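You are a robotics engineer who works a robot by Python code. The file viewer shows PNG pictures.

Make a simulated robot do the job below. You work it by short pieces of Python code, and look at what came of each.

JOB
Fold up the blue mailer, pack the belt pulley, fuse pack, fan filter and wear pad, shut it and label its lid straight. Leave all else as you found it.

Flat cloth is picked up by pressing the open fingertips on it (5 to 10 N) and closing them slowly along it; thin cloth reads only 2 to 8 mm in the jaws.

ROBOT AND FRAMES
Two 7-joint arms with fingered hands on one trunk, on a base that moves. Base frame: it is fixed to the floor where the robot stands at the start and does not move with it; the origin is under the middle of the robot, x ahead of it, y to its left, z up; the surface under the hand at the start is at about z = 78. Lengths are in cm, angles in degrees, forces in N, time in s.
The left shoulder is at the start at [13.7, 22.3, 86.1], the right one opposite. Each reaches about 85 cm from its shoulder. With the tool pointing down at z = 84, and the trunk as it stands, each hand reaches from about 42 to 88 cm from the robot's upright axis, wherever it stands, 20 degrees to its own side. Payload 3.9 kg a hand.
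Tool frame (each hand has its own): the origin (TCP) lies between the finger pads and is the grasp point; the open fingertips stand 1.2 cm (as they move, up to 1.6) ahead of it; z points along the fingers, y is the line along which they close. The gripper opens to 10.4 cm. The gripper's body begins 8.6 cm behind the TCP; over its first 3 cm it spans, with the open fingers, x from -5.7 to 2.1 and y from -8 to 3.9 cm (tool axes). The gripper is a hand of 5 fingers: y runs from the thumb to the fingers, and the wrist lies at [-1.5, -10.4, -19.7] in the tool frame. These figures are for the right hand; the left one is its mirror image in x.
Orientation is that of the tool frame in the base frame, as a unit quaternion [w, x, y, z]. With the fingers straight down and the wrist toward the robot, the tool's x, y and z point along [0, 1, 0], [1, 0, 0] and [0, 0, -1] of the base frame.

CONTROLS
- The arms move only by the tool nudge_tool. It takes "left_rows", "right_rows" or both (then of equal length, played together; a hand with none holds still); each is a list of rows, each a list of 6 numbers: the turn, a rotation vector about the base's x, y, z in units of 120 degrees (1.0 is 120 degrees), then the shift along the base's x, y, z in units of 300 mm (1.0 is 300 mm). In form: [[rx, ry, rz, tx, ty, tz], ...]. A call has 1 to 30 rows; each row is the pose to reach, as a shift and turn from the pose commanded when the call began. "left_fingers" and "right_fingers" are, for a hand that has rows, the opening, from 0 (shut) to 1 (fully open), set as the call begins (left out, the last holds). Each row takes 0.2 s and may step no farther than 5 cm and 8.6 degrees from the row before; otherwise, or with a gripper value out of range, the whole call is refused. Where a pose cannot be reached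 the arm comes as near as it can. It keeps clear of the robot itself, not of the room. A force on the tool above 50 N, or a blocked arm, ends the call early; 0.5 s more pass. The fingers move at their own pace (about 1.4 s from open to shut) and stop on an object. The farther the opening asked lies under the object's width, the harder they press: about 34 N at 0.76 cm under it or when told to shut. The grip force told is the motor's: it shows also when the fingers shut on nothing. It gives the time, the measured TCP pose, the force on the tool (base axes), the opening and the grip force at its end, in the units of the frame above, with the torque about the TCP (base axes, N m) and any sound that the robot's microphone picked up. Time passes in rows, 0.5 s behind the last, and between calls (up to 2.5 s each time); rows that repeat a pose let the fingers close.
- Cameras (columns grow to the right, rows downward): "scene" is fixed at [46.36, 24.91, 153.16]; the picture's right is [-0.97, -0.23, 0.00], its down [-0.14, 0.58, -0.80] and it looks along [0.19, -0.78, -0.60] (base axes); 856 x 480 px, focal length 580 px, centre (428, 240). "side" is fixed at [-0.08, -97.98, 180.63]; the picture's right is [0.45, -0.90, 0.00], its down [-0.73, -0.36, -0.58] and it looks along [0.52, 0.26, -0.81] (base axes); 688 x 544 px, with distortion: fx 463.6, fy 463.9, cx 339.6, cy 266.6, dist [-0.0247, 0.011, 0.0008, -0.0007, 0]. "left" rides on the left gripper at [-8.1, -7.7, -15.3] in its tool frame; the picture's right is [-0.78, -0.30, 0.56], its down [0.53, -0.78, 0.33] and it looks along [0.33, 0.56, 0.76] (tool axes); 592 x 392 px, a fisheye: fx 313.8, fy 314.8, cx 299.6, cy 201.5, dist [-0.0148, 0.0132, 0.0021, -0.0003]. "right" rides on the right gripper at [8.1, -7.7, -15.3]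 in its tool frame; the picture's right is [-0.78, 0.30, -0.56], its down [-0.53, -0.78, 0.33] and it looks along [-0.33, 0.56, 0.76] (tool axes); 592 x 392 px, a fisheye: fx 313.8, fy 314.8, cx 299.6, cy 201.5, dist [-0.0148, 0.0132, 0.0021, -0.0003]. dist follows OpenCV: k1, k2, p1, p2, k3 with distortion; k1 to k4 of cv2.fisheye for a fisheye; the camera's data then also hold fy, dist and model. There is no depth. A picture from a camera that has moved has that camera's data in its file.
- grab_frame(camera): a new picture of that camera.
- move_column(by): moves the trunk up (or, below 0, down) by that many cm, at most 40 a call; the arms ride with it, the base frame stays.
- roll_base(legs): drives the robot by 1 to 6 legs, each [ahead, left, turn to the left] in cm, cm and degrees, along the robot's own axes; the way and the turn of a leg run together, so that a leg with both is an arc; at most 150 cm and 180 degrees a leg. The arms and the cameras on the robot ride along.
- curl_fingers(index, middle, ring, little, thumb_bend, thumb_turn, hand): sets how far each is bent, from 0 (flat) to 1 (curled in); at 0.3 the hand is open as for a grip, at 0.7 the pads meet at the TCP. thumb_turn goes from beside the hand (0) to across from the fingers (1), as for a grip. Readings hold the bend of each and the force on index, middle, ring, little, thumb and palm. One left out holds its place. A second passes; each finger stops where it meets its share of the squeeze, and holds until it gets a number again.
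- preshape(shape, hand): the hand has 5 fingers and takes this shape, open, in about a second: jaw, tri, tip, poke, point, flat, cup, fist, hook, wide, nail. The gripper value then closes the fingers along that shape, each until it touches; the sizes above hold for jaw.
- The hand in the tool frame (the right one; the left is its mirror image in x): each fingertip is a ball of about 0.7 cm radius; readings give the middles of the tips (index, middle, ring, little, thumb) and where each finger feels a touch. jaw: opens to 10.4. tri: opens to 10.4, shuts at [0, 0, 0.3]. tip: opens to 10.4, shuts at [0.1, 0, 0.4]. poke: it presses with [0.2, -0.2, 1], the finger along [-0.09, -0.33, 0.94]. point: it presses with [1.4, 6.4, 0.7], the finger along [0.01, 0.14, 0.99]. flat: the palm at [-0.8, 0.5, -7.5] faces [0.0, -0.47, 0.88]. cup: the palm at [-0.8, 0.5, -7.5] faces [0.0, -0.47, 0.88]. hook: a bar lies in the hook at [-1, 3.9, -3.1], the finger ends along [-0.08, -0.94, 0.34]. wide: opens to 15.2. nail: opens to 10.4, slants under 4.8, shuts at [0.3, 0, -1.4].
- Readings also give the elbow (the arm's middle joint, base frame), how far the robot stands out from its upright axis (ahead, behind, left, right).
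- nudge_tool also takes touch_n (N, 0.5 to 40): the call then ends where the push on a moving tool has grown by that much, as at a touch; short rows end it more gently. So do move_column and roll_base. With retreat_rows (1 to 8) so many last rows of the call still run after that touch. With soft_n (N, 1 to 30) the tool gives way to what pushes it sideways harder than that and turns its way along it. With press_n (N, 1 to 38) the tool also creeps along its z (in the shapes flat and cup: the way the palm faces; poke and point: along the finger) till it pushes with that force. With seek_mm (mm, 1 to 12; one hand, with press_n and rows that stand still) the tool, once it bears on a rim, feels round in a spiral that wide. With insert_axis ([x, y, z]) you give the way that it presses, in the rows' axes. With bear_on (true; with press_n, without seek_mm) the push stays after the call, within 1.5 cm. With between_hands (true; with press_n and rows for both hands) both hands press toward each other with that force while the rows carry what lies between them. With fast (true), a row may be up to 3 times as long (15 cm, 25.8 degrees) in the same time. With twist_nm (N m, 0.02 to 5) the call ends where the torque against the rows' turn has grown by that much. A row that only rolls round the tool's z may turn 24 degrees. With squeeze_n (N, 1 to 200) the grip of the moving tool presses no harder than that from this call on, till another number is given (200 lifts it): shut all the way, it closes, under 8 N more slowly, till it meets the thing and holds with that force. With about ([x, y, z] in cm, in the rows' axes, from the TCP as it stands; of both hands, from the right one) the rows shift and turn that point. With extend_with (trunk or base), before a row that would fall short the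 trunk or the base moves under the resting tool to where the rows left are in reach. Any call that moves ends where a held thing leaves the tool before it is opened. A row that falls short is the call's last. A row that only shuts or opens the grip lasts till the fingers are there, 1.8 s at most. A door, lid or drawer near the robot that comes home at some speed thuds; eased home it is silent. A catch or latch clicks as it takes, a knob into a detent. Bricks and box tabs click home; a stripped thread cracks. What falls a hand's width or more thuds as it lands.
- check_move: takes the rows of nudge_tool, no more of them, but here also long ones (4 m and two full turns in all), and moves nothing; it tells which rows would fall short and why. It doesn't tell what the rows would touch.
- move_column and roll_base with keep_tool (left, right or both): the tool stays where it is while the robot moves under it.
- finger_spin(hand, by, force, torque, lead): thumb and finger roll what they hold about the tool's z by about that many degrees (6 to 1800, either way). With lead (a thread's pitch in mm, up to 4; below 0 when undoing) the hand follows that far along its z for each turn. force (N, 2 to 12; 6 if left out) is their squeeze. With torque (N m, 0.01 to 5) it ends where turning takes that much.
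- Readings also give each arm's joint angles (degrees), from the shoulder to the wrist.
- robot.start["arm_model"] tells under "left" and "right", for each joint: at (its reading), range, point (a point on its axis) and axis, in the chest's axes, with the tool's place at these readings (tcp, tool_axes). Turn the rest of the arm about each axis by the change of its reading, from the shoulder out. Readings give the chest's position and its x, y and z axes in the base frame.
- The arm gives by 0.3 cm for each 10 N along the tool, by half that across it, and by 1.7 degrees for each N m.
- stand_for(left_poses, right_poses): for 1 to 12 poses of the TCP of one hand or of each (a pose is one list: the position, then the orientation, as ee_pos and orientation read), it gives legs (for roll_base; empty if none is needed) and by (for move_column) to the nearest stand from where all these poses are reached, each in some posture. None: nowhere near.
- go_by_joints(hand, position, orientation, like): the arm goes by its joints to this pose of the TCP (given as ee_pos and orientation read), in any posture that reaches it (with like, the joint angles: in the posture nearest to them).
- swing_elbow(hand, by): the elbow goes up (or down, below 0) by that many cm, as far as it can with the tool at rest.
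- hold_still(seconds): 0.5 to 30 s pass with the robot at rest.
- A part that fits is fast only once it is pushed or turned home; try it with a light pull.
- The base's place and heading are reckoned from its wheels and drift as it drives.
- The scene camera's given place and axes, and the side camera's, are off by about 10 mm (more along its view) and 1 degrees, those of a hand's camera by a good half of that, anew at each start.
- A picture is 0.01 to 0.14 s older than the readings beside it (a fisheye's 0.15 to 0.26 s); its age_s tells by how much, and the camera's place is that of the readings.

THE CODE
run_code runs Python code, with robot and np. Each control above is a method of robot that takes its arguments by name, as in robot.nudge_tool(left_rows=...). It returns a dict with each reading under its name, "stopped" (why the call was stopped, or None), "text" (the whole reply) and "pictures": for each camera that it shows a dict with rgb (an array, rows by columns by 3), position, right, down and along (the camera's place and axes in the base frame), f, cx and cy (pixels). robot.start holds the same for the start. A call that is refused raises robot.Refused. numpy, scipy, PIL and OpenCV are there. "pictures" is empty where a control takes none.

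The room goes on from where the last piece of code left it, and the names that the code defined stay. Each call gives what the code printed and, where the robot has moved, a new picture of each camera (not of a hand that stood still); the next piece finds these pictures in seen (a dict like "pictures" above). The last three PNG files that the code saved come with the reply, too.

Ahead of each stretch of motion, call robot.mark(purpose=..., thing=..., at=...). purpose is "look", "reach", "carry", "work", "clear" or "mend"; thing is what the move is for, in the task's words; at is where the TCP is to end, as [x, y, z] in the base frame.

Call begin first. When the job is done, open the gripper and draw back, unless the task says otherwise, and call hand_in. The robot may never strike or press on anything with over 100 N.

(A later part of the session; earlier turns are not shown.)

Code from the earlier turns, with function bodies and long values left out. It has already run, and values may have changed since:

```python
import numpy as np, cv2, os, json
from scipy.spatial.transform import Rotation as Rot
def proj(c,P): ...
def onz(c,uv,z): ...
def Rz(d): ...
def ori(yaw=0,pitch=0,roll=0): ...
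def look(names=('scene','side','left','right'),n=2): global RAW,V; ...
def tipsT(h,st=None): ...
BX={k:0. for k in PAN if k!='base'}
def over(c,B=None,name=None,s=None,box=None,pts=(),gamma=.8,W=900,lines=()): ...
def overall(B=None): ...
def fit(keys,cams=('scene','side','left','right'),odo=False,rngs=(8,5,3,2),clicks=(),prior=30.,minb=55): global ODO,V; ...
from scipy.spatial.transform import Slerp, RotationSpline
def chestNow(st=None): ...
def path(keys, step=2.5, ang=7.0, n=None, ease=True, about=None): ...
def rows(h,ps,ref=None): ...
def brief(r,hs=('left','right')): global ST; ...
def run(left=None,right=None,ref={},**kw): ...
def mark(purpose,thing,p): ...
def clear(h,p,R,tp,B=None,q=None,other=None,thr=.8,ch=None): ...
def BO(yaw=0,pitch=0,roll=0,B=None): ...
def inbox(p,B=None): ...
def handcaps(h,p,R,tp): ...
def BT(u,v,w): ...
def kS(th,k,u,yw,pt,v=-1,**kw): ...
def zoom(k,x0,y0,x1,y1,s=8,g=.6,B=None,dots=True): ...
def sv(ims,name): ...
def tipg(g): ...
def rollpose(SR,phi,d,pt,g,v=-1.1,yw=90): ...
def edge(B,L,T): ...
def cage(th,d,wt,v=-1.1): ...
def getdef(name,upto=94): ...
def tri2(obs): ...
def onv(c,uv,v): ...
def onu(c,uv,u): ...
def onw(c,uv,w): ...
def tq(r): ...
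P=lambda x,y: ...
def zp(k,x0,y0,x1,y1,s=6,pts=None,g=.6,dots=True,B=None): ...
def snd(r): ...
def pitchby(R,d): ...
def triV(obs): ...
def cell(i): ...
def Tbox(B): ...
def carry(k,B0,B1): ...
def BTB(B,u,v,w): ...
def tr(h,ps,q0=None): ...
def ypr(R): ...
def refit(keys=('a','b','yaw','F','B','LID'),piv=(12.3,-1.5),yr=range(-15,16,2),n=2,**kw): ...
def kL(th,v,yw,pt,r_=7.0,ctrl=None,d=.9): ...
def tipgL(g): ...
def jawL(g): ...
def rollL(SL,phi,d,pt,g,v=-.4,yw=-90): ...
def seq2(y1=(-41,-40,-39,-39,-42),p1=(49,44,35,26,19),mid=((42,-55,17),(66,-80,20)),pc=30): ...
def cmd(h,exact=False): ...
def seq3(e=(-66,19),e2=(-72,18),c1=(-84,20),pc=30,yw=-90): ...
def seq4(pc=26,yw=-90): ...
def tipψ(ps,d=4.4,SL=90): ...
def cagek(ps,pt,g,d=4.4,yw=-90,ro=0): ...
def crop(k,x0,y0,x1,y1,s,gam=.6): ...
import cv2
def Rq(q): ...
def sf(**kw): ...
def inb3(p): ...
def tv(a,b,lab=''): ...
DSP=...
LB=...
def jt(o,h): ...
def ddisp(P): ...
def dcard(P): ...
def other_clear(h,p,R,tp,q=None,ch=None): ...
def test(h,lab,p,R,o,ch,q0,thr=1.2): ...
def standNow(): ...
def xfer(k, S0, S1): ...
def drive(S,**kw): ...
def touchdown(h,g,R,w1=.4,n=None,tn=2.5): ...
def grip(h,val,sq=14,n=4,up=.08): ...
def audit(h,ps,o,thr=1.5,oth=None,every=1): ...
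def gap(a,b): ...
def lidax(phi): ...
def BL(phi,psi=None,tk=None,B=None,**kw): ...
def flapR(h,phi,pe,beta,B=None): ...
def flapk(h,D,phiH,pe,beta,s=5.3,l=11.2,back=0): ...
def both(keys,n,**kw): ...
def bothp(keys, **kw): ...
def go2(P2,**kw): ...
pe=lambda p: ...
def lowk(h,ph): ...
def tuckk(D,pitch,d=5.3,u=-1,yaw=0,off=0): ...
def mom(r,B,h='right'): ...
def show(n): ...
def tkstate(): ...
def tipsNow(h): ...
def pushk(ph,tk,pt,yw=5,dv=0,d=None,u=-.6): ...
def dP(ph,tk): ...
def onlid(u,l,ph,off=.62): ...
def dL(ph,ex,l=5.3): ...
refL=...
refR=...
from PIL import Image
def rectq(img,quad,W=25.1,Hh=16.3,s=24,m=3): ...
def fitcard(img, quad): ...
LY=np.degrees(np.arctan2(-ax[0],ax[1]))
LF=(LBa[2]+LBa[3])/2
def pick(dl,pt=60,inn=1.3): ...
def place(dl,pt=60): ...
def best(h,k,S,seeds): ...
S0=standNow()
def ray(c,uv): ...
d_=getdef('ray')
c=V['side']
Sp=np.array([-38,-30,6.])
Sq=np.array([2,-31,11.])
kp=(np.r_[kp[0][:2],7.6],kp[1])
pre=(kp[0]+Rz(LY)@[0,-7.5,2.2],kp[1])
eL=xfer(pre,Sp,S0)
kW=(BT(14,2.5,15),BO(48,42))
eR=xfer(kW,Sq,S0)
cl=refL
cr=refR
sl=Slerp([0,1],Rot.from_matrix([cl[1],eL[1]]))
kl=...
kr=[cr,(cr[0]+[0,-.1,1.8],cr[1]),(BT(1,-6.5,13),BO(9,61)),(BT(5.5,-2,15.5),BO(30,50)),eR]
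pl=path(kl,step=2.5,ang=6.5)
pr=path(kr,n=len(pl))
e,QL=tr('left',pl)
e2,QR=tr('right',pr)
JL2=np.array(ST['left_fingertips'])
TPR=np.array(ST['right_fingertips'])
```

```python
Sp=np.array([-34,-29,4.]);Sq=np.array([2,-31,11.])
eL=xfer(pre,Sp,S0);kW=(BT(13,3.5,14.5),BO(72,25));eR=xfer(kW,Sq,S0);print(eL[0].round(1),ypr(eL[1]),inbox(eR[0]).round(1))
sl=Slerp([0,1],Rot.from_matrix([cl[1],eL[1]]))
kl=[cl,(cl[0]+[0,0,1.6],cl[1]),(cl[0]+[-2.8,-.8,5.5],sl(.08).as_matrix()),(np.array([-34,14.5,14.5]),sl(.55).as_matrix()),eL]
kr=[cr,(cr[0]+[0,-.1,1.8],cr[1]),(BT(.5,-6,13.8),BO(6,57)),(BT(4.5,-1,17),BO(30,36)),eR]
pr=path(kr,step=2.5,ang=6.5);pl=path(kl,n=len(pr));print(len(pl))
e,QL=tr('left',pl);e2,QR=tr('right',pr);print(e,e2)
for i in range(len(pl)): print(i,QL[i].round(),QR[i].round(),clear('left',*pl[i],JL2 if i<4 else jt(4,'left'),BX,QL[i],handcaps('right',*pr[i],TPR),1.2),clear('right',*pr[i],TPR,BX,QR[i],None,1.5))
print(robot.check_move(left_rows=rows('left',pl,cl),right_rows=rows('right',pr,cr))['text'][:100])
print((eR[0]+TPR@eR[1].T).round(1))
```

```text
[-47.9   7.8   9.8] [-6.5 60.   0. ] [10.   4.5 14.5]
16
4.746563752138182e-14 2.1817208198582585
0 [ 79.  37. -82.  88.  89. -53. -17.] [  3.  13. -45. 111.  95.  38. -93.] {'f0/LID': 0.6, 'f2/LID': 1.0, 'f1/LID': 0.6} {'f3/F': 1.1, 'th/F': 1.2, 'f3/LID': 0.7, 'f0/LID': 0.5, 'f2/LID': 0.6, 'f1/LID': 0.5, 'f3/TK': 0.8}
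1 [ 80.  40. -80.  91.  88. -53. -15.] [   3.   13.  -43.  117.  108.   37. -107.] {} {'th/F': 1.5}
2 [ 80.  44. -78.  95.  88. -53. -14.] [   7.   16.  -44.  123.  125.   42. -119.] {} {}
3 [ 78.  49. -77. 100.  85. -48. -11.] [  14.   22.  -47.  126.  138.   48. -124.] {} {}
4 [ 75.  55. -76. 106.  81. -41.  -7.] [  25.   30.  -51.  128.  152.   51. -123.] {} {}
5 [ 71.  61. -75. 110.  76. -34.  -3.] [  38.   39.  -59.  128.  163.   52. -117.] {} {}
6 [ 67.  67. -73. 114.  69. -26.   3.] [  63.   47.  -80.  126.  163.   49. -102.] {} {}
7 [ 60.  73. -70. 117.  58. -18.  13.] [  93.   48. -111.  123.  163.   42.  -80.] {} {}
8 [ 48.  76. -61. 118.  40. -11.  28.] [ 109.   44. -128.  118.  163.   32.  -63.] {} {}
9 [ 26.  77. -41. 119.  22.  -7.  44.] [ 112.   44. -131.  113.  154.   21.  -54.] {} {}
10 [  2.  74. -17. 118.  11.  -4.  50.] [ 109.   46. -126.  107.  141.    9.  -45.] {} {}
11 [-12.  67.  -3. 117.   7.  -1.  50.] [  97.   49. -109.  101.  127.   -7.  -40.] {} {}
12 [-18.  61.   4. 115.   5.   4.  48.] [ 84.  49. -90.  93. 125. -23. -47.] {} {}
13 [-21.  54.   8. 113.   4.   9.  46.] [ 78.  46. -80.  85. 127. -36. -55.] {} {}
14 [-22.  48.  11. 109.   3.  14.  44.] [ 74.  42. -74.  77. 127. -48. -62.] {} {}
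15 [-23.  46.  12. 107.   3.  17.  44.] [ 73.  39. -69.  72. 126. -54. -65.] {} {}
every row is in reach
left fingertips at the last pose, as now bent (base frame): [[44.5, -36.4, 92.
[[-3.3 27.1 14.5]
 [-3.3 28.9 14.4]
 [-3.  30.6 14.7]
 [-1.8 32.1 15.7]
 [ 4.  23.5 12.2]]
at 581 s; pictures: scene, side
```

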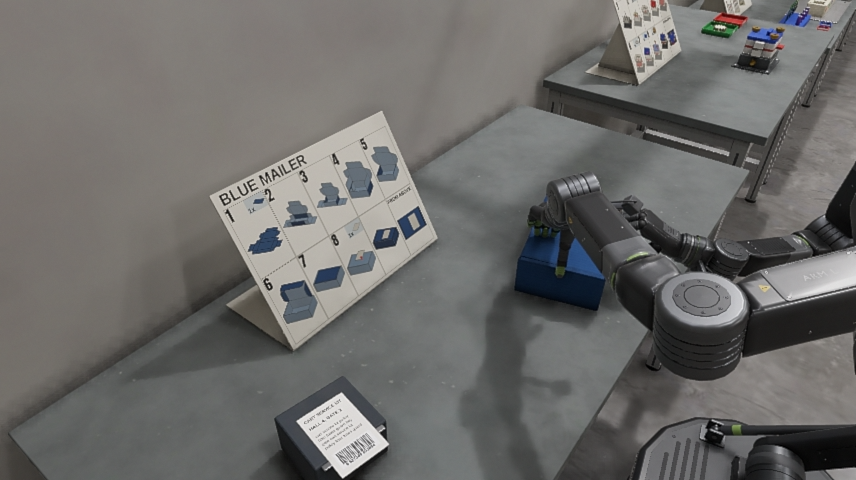

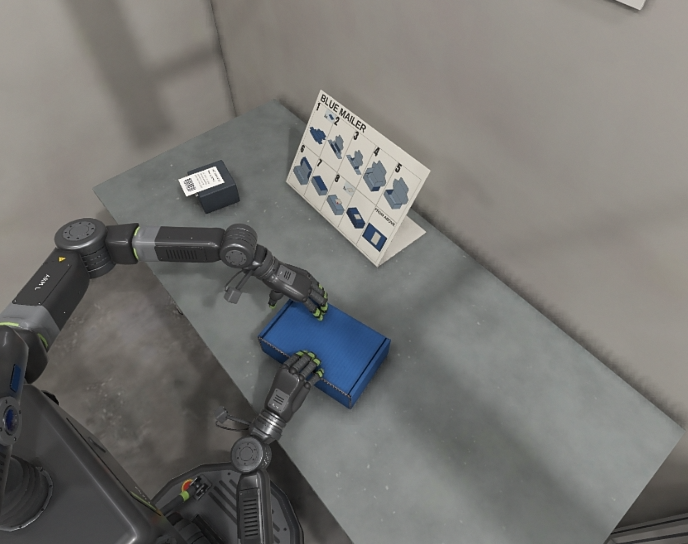

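```python
kr=[cr,(cr[0]+[0,-.1,1.8],BO(5,64)),(BT(1.2,-6.2,13),BO(22,64)),(BT(5,-2.5,15.8),BO(50,54)),(BT(8.5,2,15.8),BO(66,38)),eR]
pr=path(kr,step=2.5,ang=6.5);pl=path(kl,n=len(pr));print(len(pl))
e,QL=tr('left',pl);e2,QR=tr('right',pr);print(e,e2)
for i in range(len(pl)): print(i,QL[i].round(),QR[i].round(),clear('left',*pl[i],JL2 if i<4 else jt(4,'left'),BX,QL[i],handcaps('right',*pr[i],TPR),1.2),clear('right',*pr[i],TPR,BX,QR[i],None,1.5))
t=robot.check_move(left_rows=rows('left',pl,cl),right_rows=rows('right',pr,cr))['text'];print(t[:100])
```

```text
15
4.10103822212278e-14 5.099876865683794e-14
0 [ 79.  37. -82.  88.  89. -53. -17.] [  3.  14. -45. 111.  96.  37. -93.] {'f0/LID': 0.7, 'f2/LID': 1.0, 'f1/LID': 0.7} {'f3/F': 1.3, 'th/F': 1.3, 'f3/LID': 0.8, 'f0/LID': 0.6, 'f2/LID': 0.7, 'f1/LID': 0.6, 'f3/TK': 1.0}
1 [ 80.  40. -80.  92.  88. -53. -14.] [  4.  18. -44. 115. 104.  32. -97.] {} {}
2 [ 80.  44. -78.  96.  88. -52. -14.] [  7.  24. -43. 119. 113.  27. -98.] {} {}
3 [ 78.  51. -77. 102.  84. -46. -10.] [ 10.  31. -43. 120. 118.  22. -95.] {} {}
4 [ 74.  57. -76. 107.  79. -39.  -5.] [ 17.  38. -46. 121. 126.  20. -93.] {} {}
5 [ 70.  64. -74. 112.  73. -30.  -1.] [ 25.  44. -50. 119. 130.  15. -87.] {} {}
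6 [ 64.  70. -73. 115.  65. -22.   7.] [ 32.  48. -53. 116. 130.   7. -79.] {} {}
7 [ 54.  75. -66. 118.  48. -14.  21.] [ 35.  48. -50. 112. 126.  -4. -72.] {} {}
8 [ 36.  77. -50. 119.  29.  -9.  38.] [ 37.  47. -46. 106. 124. -16. -68.] {} {}
9 [  8.  75. -24. 119.  13.  -5.  50.] [ 42.  46. -46. 101. 122. -26. -64.] {} {}
10 [ -9.  69.  -6. 118.   8.  -2.  50.] [ 47.  44. -46.  94. 120. -36. -62.] {} {}
11 [-17.  62.   3. 116.   5.   3.  48.] [ 51.  41. -46.  87. 119. -47. -62.] {} {}
12 [-21.  55.   8. 113.   4.   8.  46.] [ 56.  39. -47.  81. 116. -54. -60.] {} {}
13 [-22.  49.  11. 109.   3.  14.  45.] [ 61.  36. -49.  75. 112. -60. -59.] {} {}
14 [-23.  46.  12. 107.   3.  17.  44.] [ 63.  34. -50.  72. 110. -63. -59.] {} {}
every row is in reach
left fingertips at the last pose, as now bent (base frame): [[44.5, -36.4, 92.
at 583 s; pictures: scene, side
```

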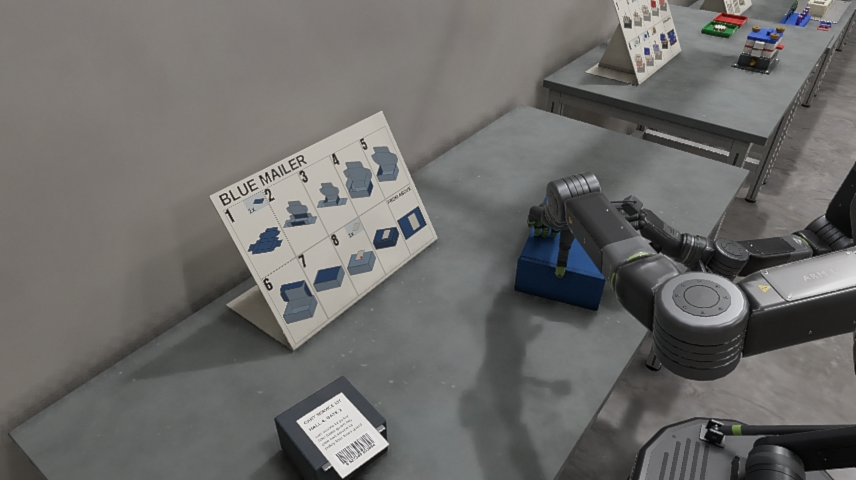

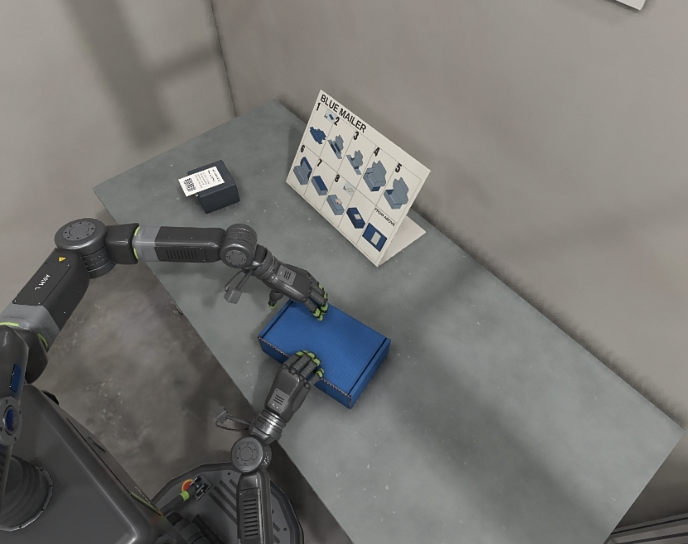

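```python
mark('clear',"lid of the blue mailer",pl[-1][0])
r=run(left=pl,right=pr,ref={'left':cl,'right':cr});snd(r)
look(n=3);fit(['a','b','yaw','B','LID'],rngs=(8,5,3,2));print('phi',180-BX['B']-BX['LID']);overall()
```

```text
t 588.3 stopped: None | ["left joints allow a turn about the tool's z of: [240.0, -120.0]", "right joints allow a turn about the tool's z of: [30.0, -80.0]"]
left p [-47.78   7.8    9.85] y [0.06 0.5  0.87] z [ 0.1   0.86 -0.5 ] F [ 0.95  0.08 -0.2 ] open 9.48 ff [0.1, 0.0, 0.0, 0.1, 0.1, 0.1] q [-23.  44.  14. 108.  -2.  18.  48.] elb [-47. -44.  15.]
right p [-2.38 27.85 14.46] y [-0.91  0.06  0.42] z [-0.41  0.02 -0.91] F [0.03 0.45 0.4 ] open 7.08 ff [0.0, 0.0, 0.0, 0.1, 0.1, 0.0] q [ 75.  40. -73.  73. 128. -53. -64.] elb [34.  4. 28.]
[]
{'a': (-10.98, 0.0), 'b': (20.7, 0.0), 'yaw': (15.72, 0.1), 'B': (89.78, 0.2), 'LID': (81.39, 0.4)} ODO [-0.44  0.12 -0.32] {'scene': 325, 'side': 205, 'left': 47, 'right': 192} med 0.35
phi 8.833946009376987
at 594 s; pictures: scene, right, left, side, a.png, b.png
```

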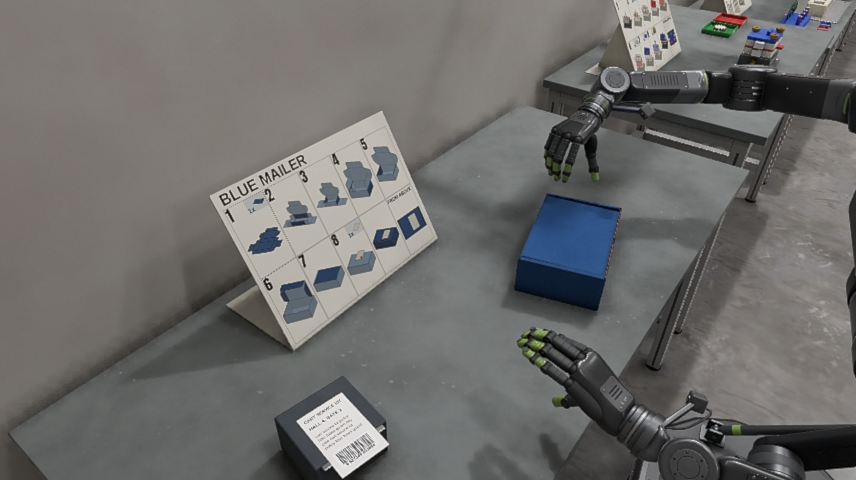

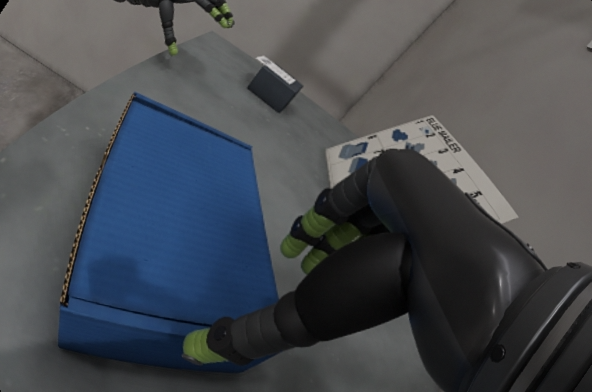

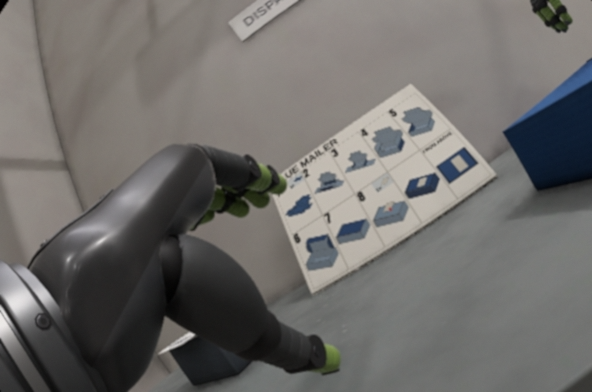

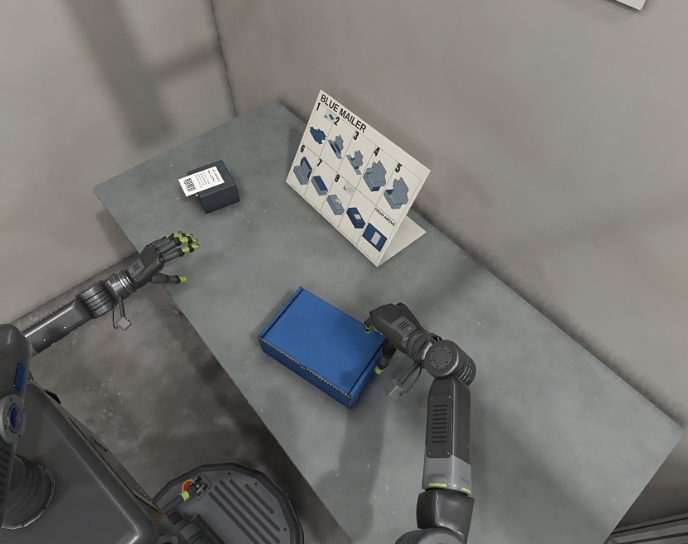

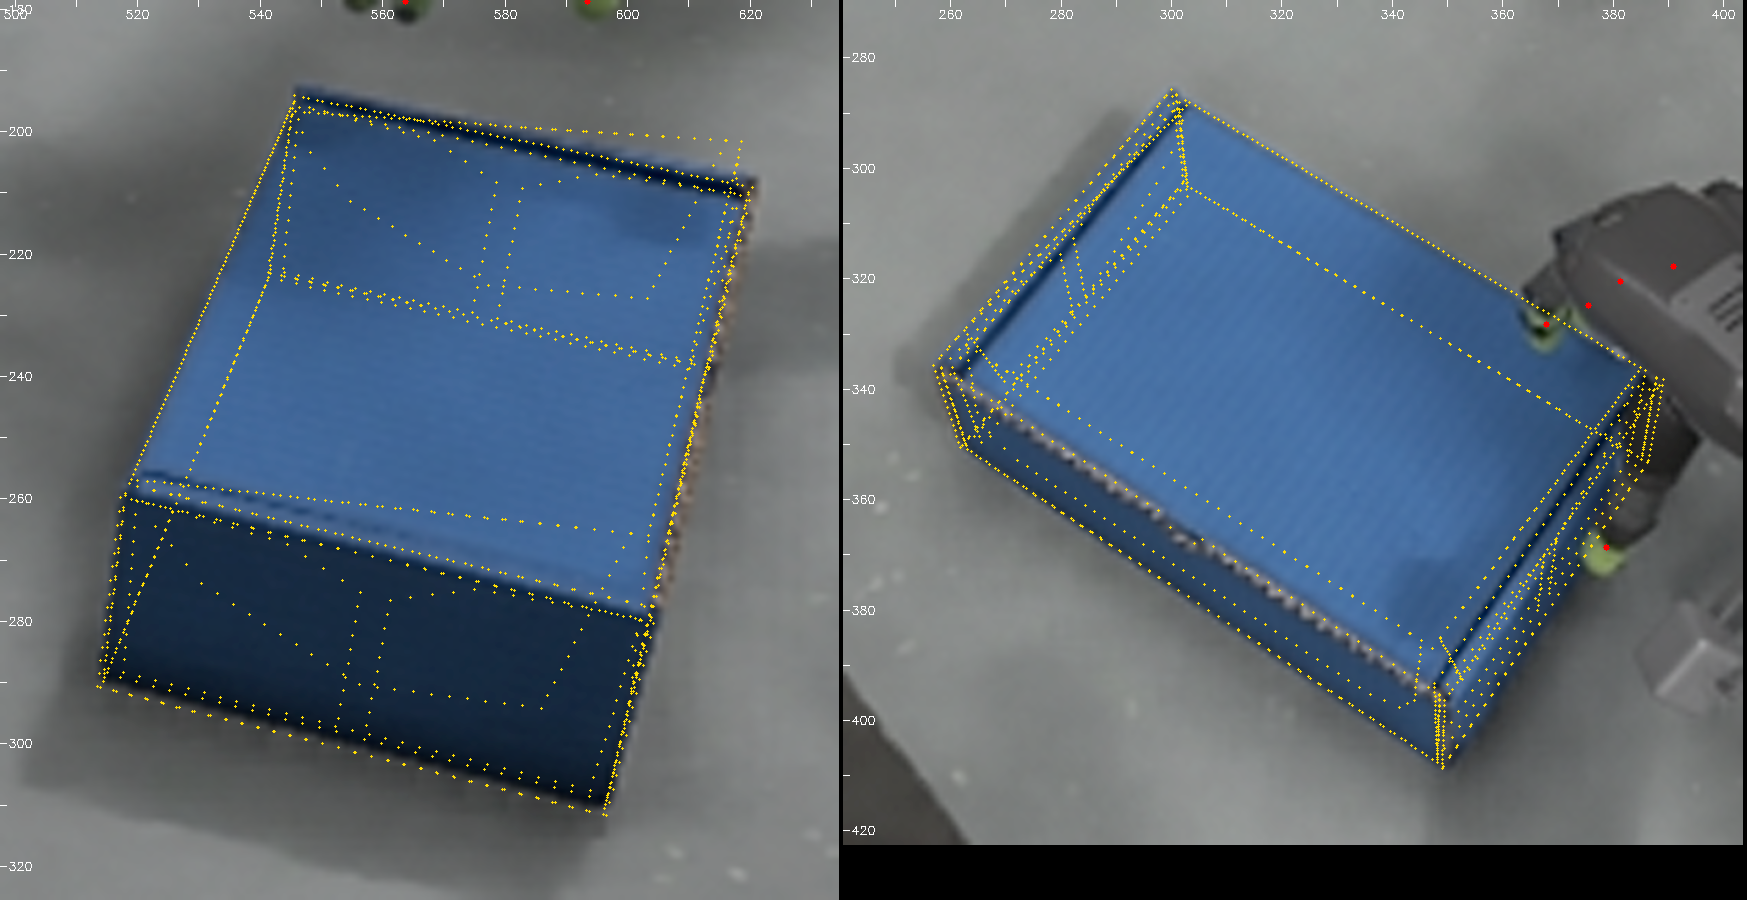

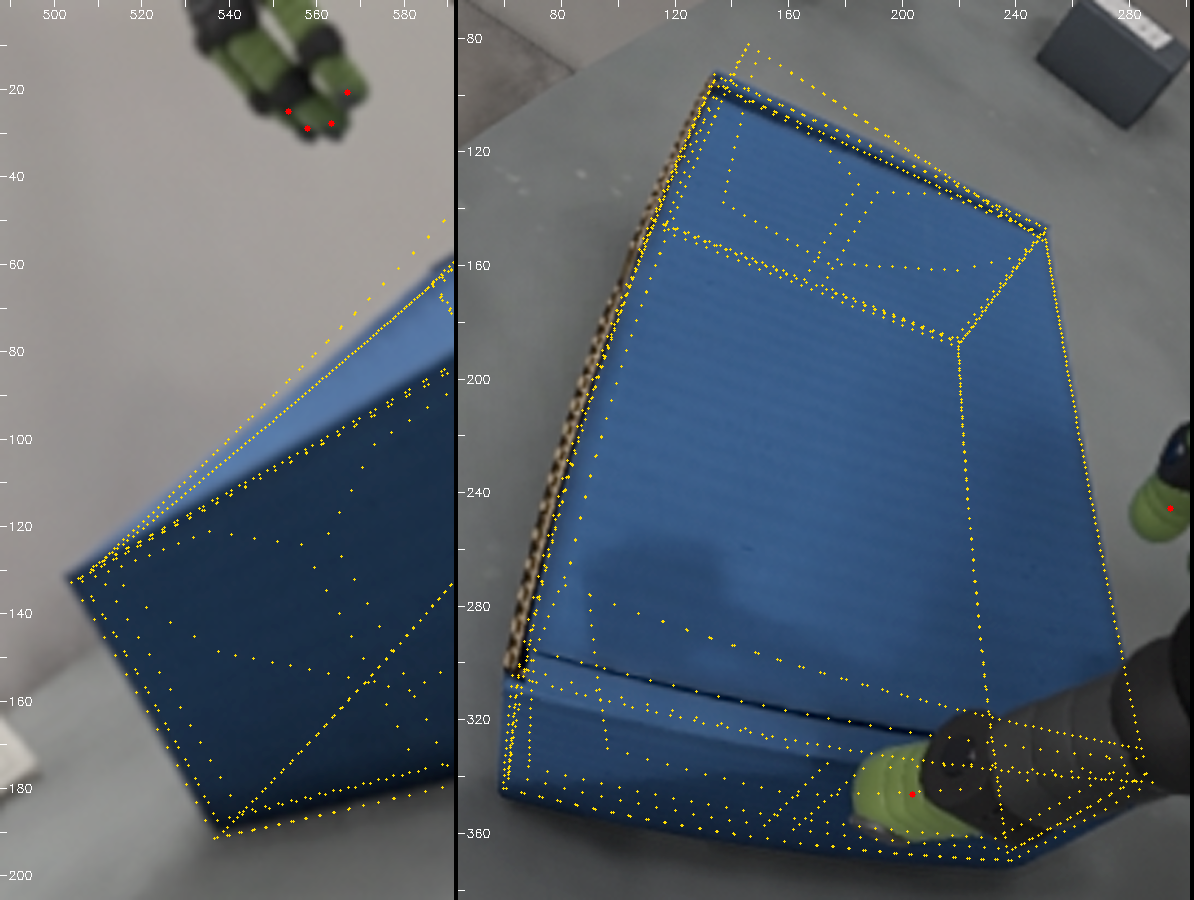

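```python
BX.update(B=90,LID=90,TK=90,DL=90,DR=90);fit(['a','b','yaw'],rngs=(5,3,2))
mark('reach','label',pre[0])
r=drive(Sp);snd(r)
look(n=3);fit([],('right',),odo=True,rngs=(14,8,5,3,2))
def drawpts(cam,P_,x0,y0,x1,y1,s): return zp(cam,x0,y0,x1,y1,s,pts=np.array(P_),dots=False)
sv([drawpts('left',list(LB)+list(DSP),0,0,592,392,2),over(V['right'],None,pts=tipsT('right'))],'d1.png')
```

```text
{'a': (-10.95, 0.0), 'b': (20.72, 0.0), 'yaw': (15.73, 0.1)} ODO [-0.44  0.12 -0.32] {'scene': 295, 'side': 185, 'left': 74, 'right': 183} med 0.36
leg [ 5.5 30.8 -5.4]
t 596.9 stopped: None | []
left p [-75.28  13.55   9.72] y [0.1  0.49 0.86] z [ 0.17  0.85 -0.5 ] F [ 0.09 -0.72  0.8 ] open 9.48 ff [0.1, 0.0, 0.1, 0.0, 0.0, 0.1] q [-23.  44.  14. 107.  -2.  18.  48.] elb [-79. -38.  15.]
right p [-27.89  29.16  14.58] y [-0.9   0.15  0.41] z [-0.41  0.06 -0.91] F [-0.73 -0.32  0.  ] open 7.08 ff [0.1, 0.0, 0.1, 0.0, 0.0, 0.0] q [ 75.  40. -73.  73. 128. -53. -64.] elb [ 6.  2. 28.]
[-34.1  -28.75   4.08]
[]
{} ODO [-0.13  0.25 -0.08] {'right': 32} med 0.04
at 602 s; pictures: scene, right, left, side
```

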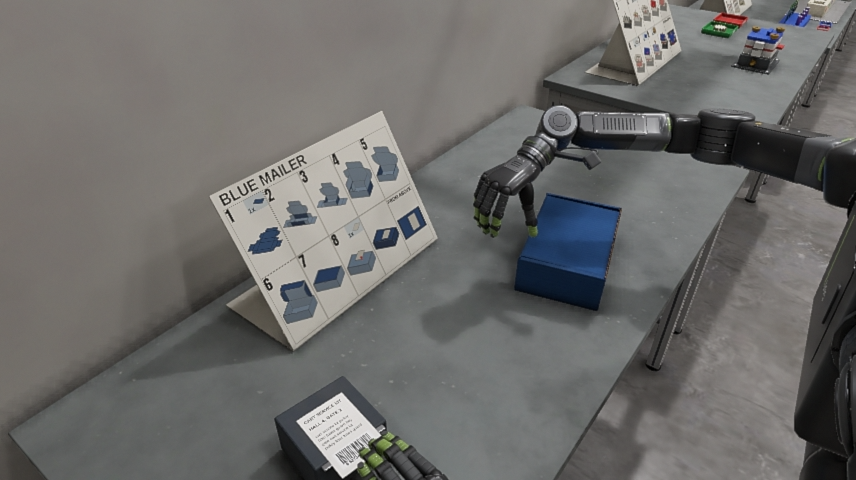

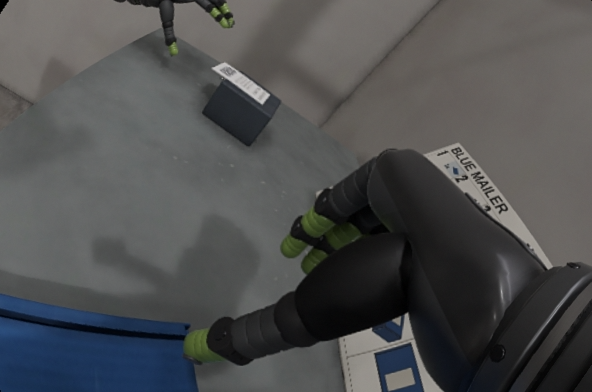

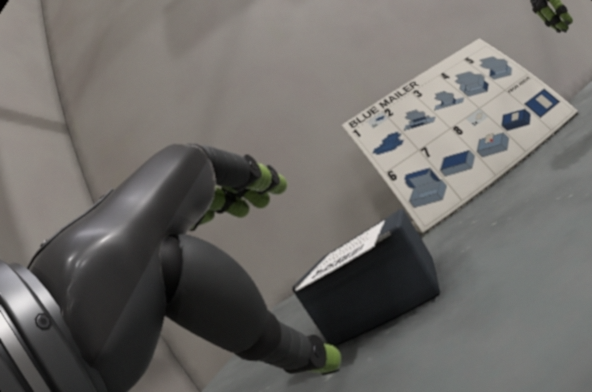

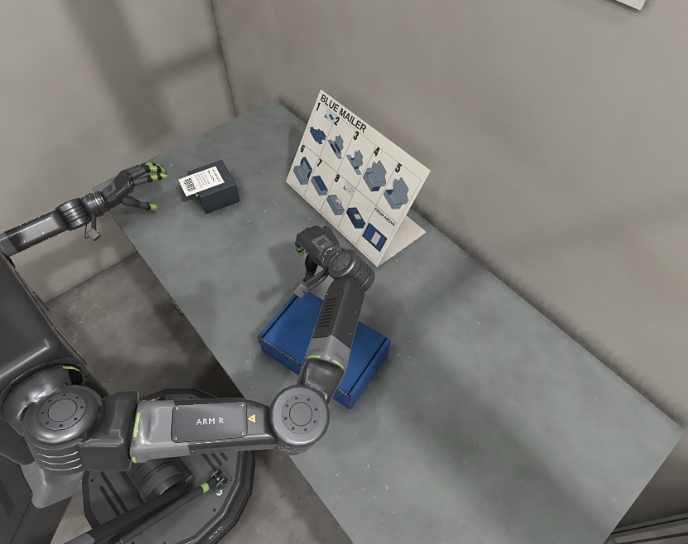

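```python
def zz(cam,x0,y0,x1,y1,s,P_=None,gain=1.):
    c=V[cam];im=np.clip(c['rgb'][y0:y1,x0:x1].astype(float)*gain,0,255).astype(np.uint8);im=cv2.resize(im,None,fx=s,fy=s,interpolation=cv2.INTER_CUBIC)
    st=10 if s>=6 else 20
    for x in range((x0//st+1)*st,x1,st): X=int((x-x0+.5)*s);cv2.line(im,(X,0),(X,8),(255,255,0),1);cv2.putText(im,str(x),(X-12,20),0,.35,(255,255,0),1)
    for y in range((y0//st+1)*st,y1,st): Y=int((y-y0+.5)*s);cv2.line(im,(0,Y),(8,Y),(255,255,0),1);cv2.putText(im,str(y),(10,Y+4),0,.35,(255,255,0),1)
    if P_ is not None:
        for u,v in proj(c,np.array(P_)): cv2.circle(im,(int((u-x0+.5)*s),int((v-y0+.5)*s)),3,(255,0,0),-1)
    return im
def save(ims,name):
    H_=max(i.shape[0] for i in ims);Image.fromarray(np.hstack([np.pad(i,((0,H_-i.shape[0]),(0,4),(0,0))) for i in ims])).save(name)
PP=np.vstack([LB,DSP,tipsT('left')])
save([zz('left',240,150,460,390,4,PP,1.3),zz('right',150,0,290,150,6,PP,1.3)],'d1.png')
save([zz('side',125,150,245,220,7,PP),zz('scene',290,380,430,480,6,PP)],'d2.png')
print(V['left']['position'],V['right']['position'])
```

```text
[-69.87  -4.43  10.63] [-15.65  19.15  25.71]
at 602 s; pictures: d1.png, d2.png
```

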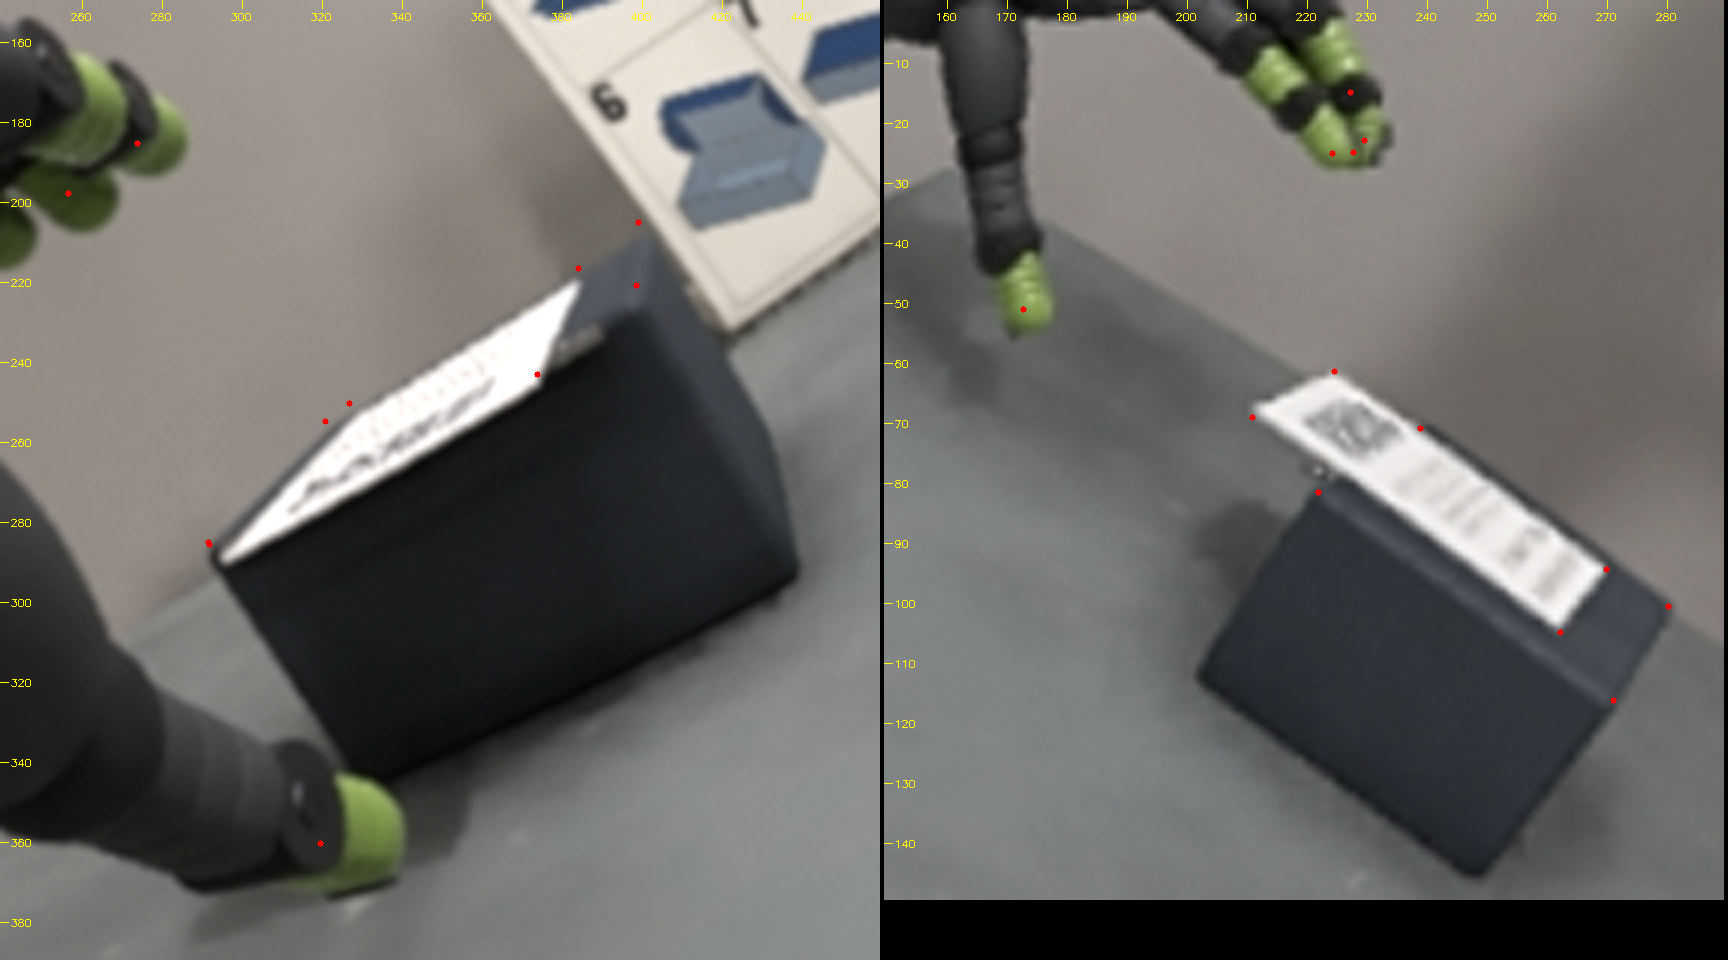

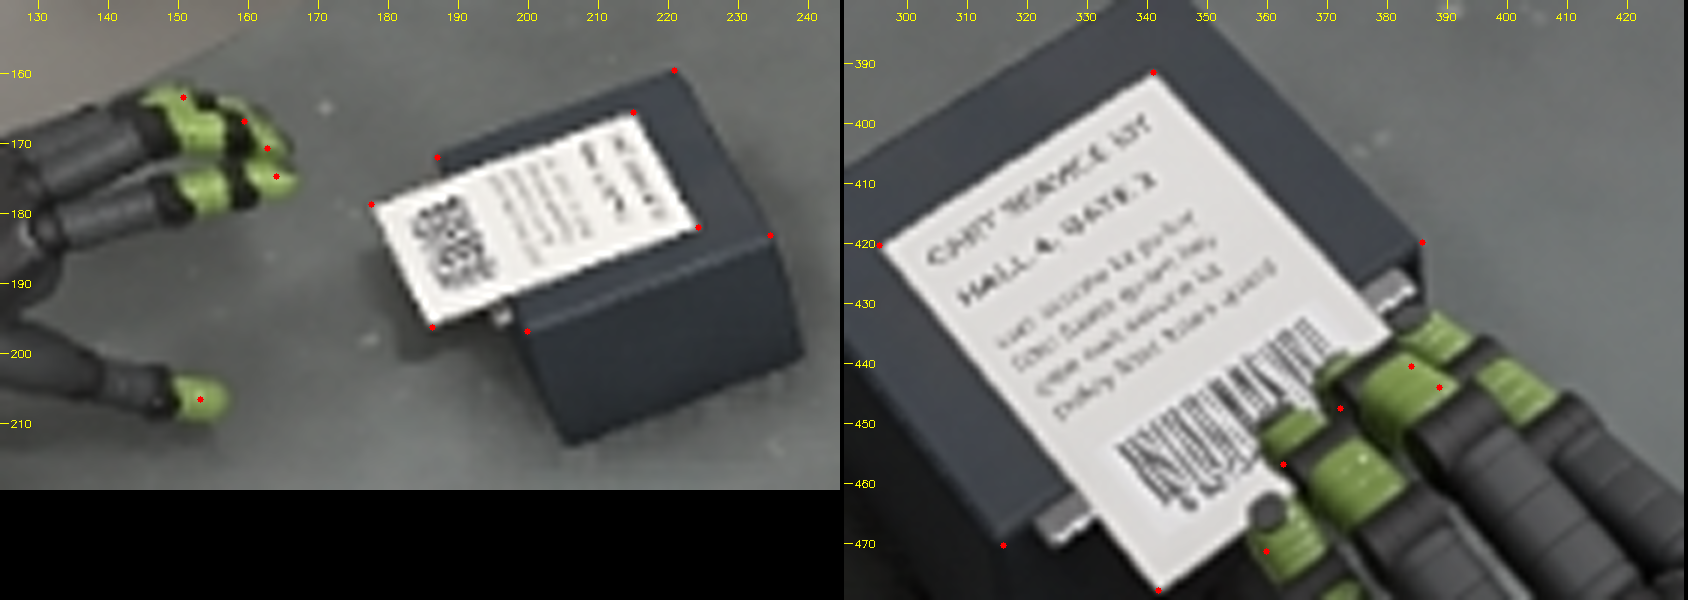

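```python
for nm,obs in(('fl',[('left',(294.5,290)),('right',(224.5,61.5)),('side',(177.5,178.7)),('scene',(342,478))]),('fr',[('left',(374.5,245)),('right',(211,67.5)),('side',(186.3,196.3))]),('br',[('left',(384.5,219.5)),('right',(262.3,104)),('side',(224.3,182.3)),('scene',(341,391.5))])):
    print(nm,triV(obs))
kp=(np.r_[(LF+Rz(LY)@[-.2,1.45,0])[:2],7.45],ori(LY,60));c_=cmd('left')
pl=path([c_,(kp[0]+Rz(LY)@[0,-4.2,.8],kp[1]),(kp[0]+Rz(LY)@[0,-1.8,.05],kp[1]),kp],n=8)
e,Q=tr('left',pl)
for k,q in zip(pl[3:],Q[3:]): print(k[0].round(2),q.round(),other_clear('left',*k,jt(3.4,'left'),q,chestNow()),{a:b for a,b in clear('left',*k,jt(3.4,'left'),BX,q,None,3).items()})
t=robot.check_move(left_rows=rows('left',pl,c_))['text'];print(t[:100])
if t.startswith('every'):
    mark('reach','label',kp[0])
    r=run(left=pl,ref={'left':c_},left_fingers=.32,touch_n=4);snd(r);print(r['left_fingertips'])
    look(n=3);PP=np.vstack([LB,tipsT('left')]);print(((tipsT('left')-LF)@Rz(LY)+[0,0,LF[2]]).round(2))
    save([zz('left',200,120,460,350,4,PP,1.3),zz('right',170,20,290,150,7,PP,1.3)],'d1.png')
```

```text
fl (array([-77.81,  20.42,   7.33]), [('left', array([-1.8, -2. ])), ('right', array([-0.4,  0.7])), ('side', array([0.2, 0.5])), ('scene', array([-0.2,  1.1]))])
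fr (array([-70.27,  18.84,   7.27]), [('left', array([-1.5, -1.6])), ('right', array([-0.5,  0.9])), ('side', array([-0.6, -0. ]))])
br (array([-67.99,  30.07,   7.37]), [('left', array([-0.9, -1.5])), ('right', array([-0.6,  0.9])), ('side', array([-0.3, -0.3])), ('scene', array([-0.2,  1.3]))])
[-74.72  17.21   8.19] [-13.  44.   6. 100.  -4.  18.  48.] {'disp': ('f1', 4.2), 'card': ('f0', 31.8)} {}
[-74.5   18.31   7.75] [-10.  44.   4.  98.  -4.  18.  47.] {'disp': ('f1', 3.0), 'card': ('f0', 30.6)} {}
[-74.25  19.42   7.5 ] [-7. 43.  2. 96. -4. 18. 47.] {'disp': ('f1', 2.0), 'card': ('f0', 29.5)} {}
[-74.    20.57   7.46] [-5. 43. -0. 95. -5. 17. 47.] {'disp': ('f1', 1.2), 'card': ('f0', 28.4)} {'wr/table': 3.0}
[-73.88  21.16   7.45] [-3. 43. -1. 94. -5. 17. 47.] {'disp': ('f0', 1.1), 'card': ('f0', 27.8)} {'wr/table': 2.9}
every row is in reach
left fingertips at the last pose, as now bent (base frame): [[66.9, -17.9, 90.
t 609.1 stopped: None | ["left joints allow a turn about the tool's z of: [240.0, -90.0]"]
left p [-73.85  21.     7.45] y [0.11 0.49 0.86] z [ 0.18  0.84 -0.5 ] F [0.18 0.08 0.6 ] open 3.39 ff [0.0, 0.0, 0.0, 0.1, 0.0, 0.0] q [-4. 43. -1. 94. -4. 17. 47.] elb [-79. -30.  13.]
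[]
[[-0.66, 2.35, 0.43], [1.08, 2.49, 0.33], [2.7, 2.45, 0.13], [4.16, 2.52, -1.24], [0.02, -2.59, 0.25]]
[[ 0.54  2.86  9.26]
 [-1.2   2.85  9.43]
 [-2.83  2.67  9.5 ]
 [-4.29  1.53 10.26]
 [-0.16  0.21  5.09]]
at 609 s; pictures: scene, left, side, d1.png
```

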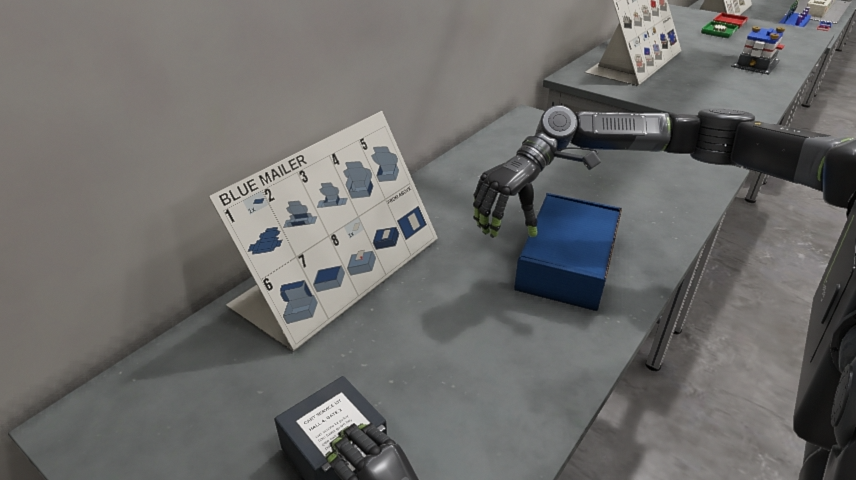

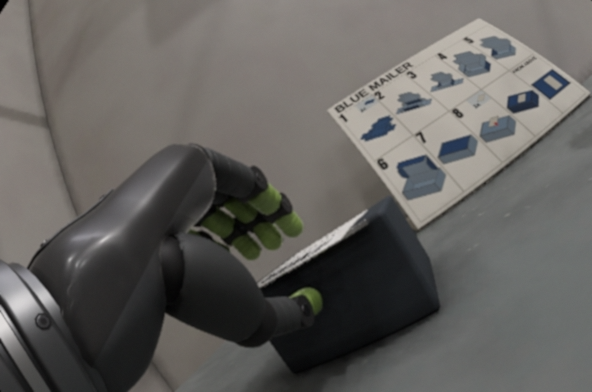

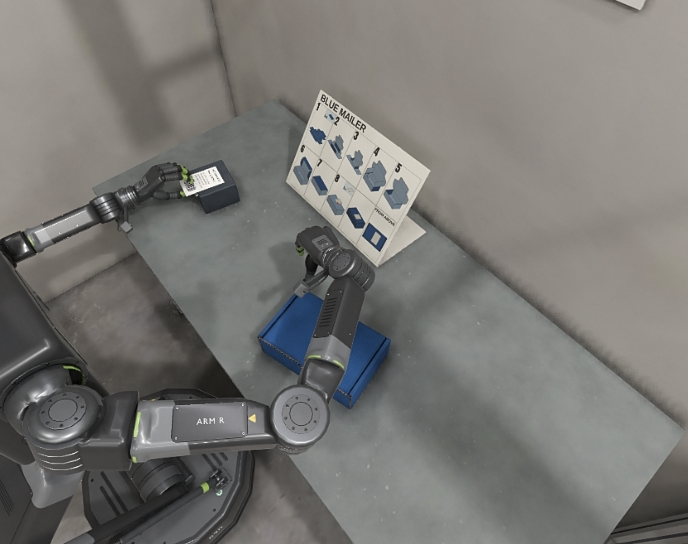

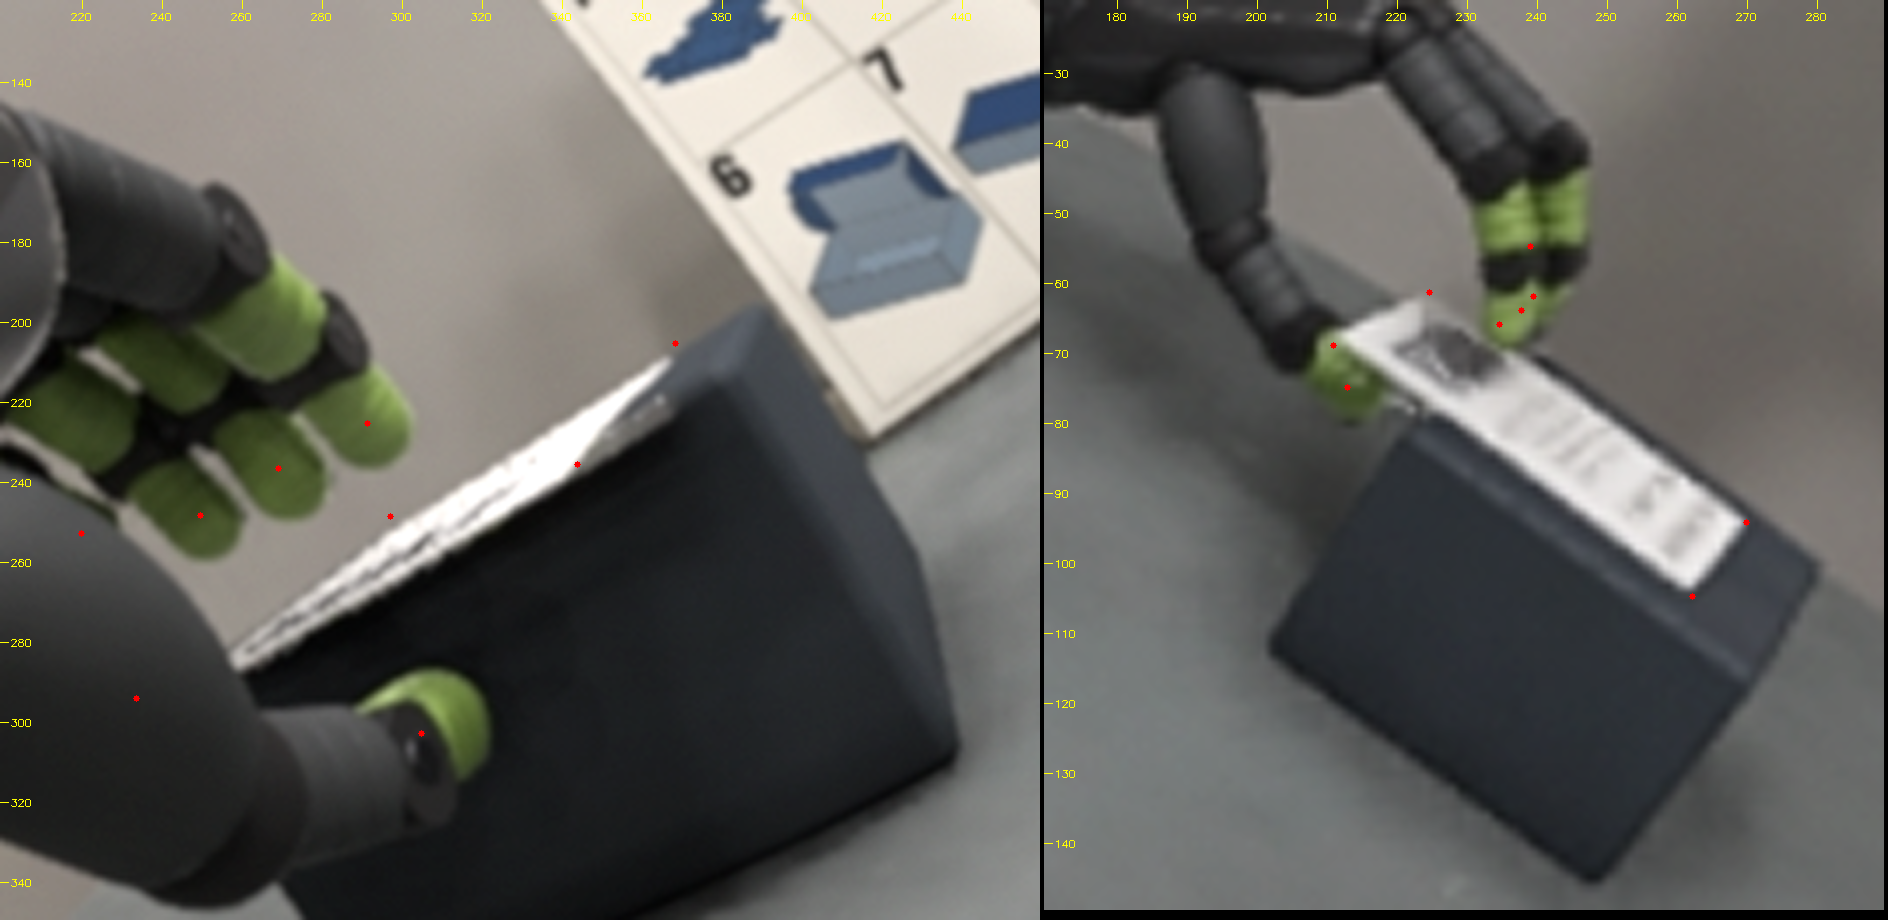

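```python
c_=cmd('left');k1=(c_[0]+Rz(LY)@[0,.3,0],c_[1]);mark('reach','label',k1[0])
pl=[(c_[0]+Rz(LY)@[0,.2,0],c_[1])]+[k1]*4
r=run(left=pl,ref={'left':c_},left_fingers=0,squeeze_n=8);snd(r);print(r['left_fingertips'],r.get('left_touch'),r['left_finger_force'])
look(n=3);PP=np.vstack([LB,tipsT('left')]);print(((tipsT('left')-LF)@Rz(LY)+[0,0,LF[2]]).round(2))
save([zz('left',200,120,460,350,4,None,1.3),zz('right',170,20,290,150,7,None,1.3)],'d1.png')
```

```text
t 610.5 stopped: None | ["left joints allow a turn about the tool's z of: [240.0, -90.0]"]
left p [-73.89  21.36   7.6 ] y [0.11 0.49 0.87] z [ 0.18  0.85 -0.5 ] F [-0.31 -1.55  2.4 ] open 0.0 ff [1.0, 2.7, 0.5, 0.0, 0.6, 0.0] q [-3. 44. -2. 94. -4. 17. 47.] elb [-78. -30.  12.]
[]
[[-0.64, 0.74, 0.41], [1.2, 0.72, 0.48], [2.67, 0.45, -0.04], [4.18, 0.75, -1.17], [0.07, -1.13, 0.32]] [[-0.51, 0.15, 0.72], [1.19, 0.34, 0.91], [2.7, -0.1, 0.26], None, [-0.02, -0.99, -1.4]] 1.8
[[ 0.4   2.36  8.03]
 [-1.44  2.42  7.99]
 [-2.92  1.85  8.01]
 [-4.43  1.03  8.84]
 [-0.32  1.35  6.46]]
at 611 s; pictures: scene, left, side, d1.png
```

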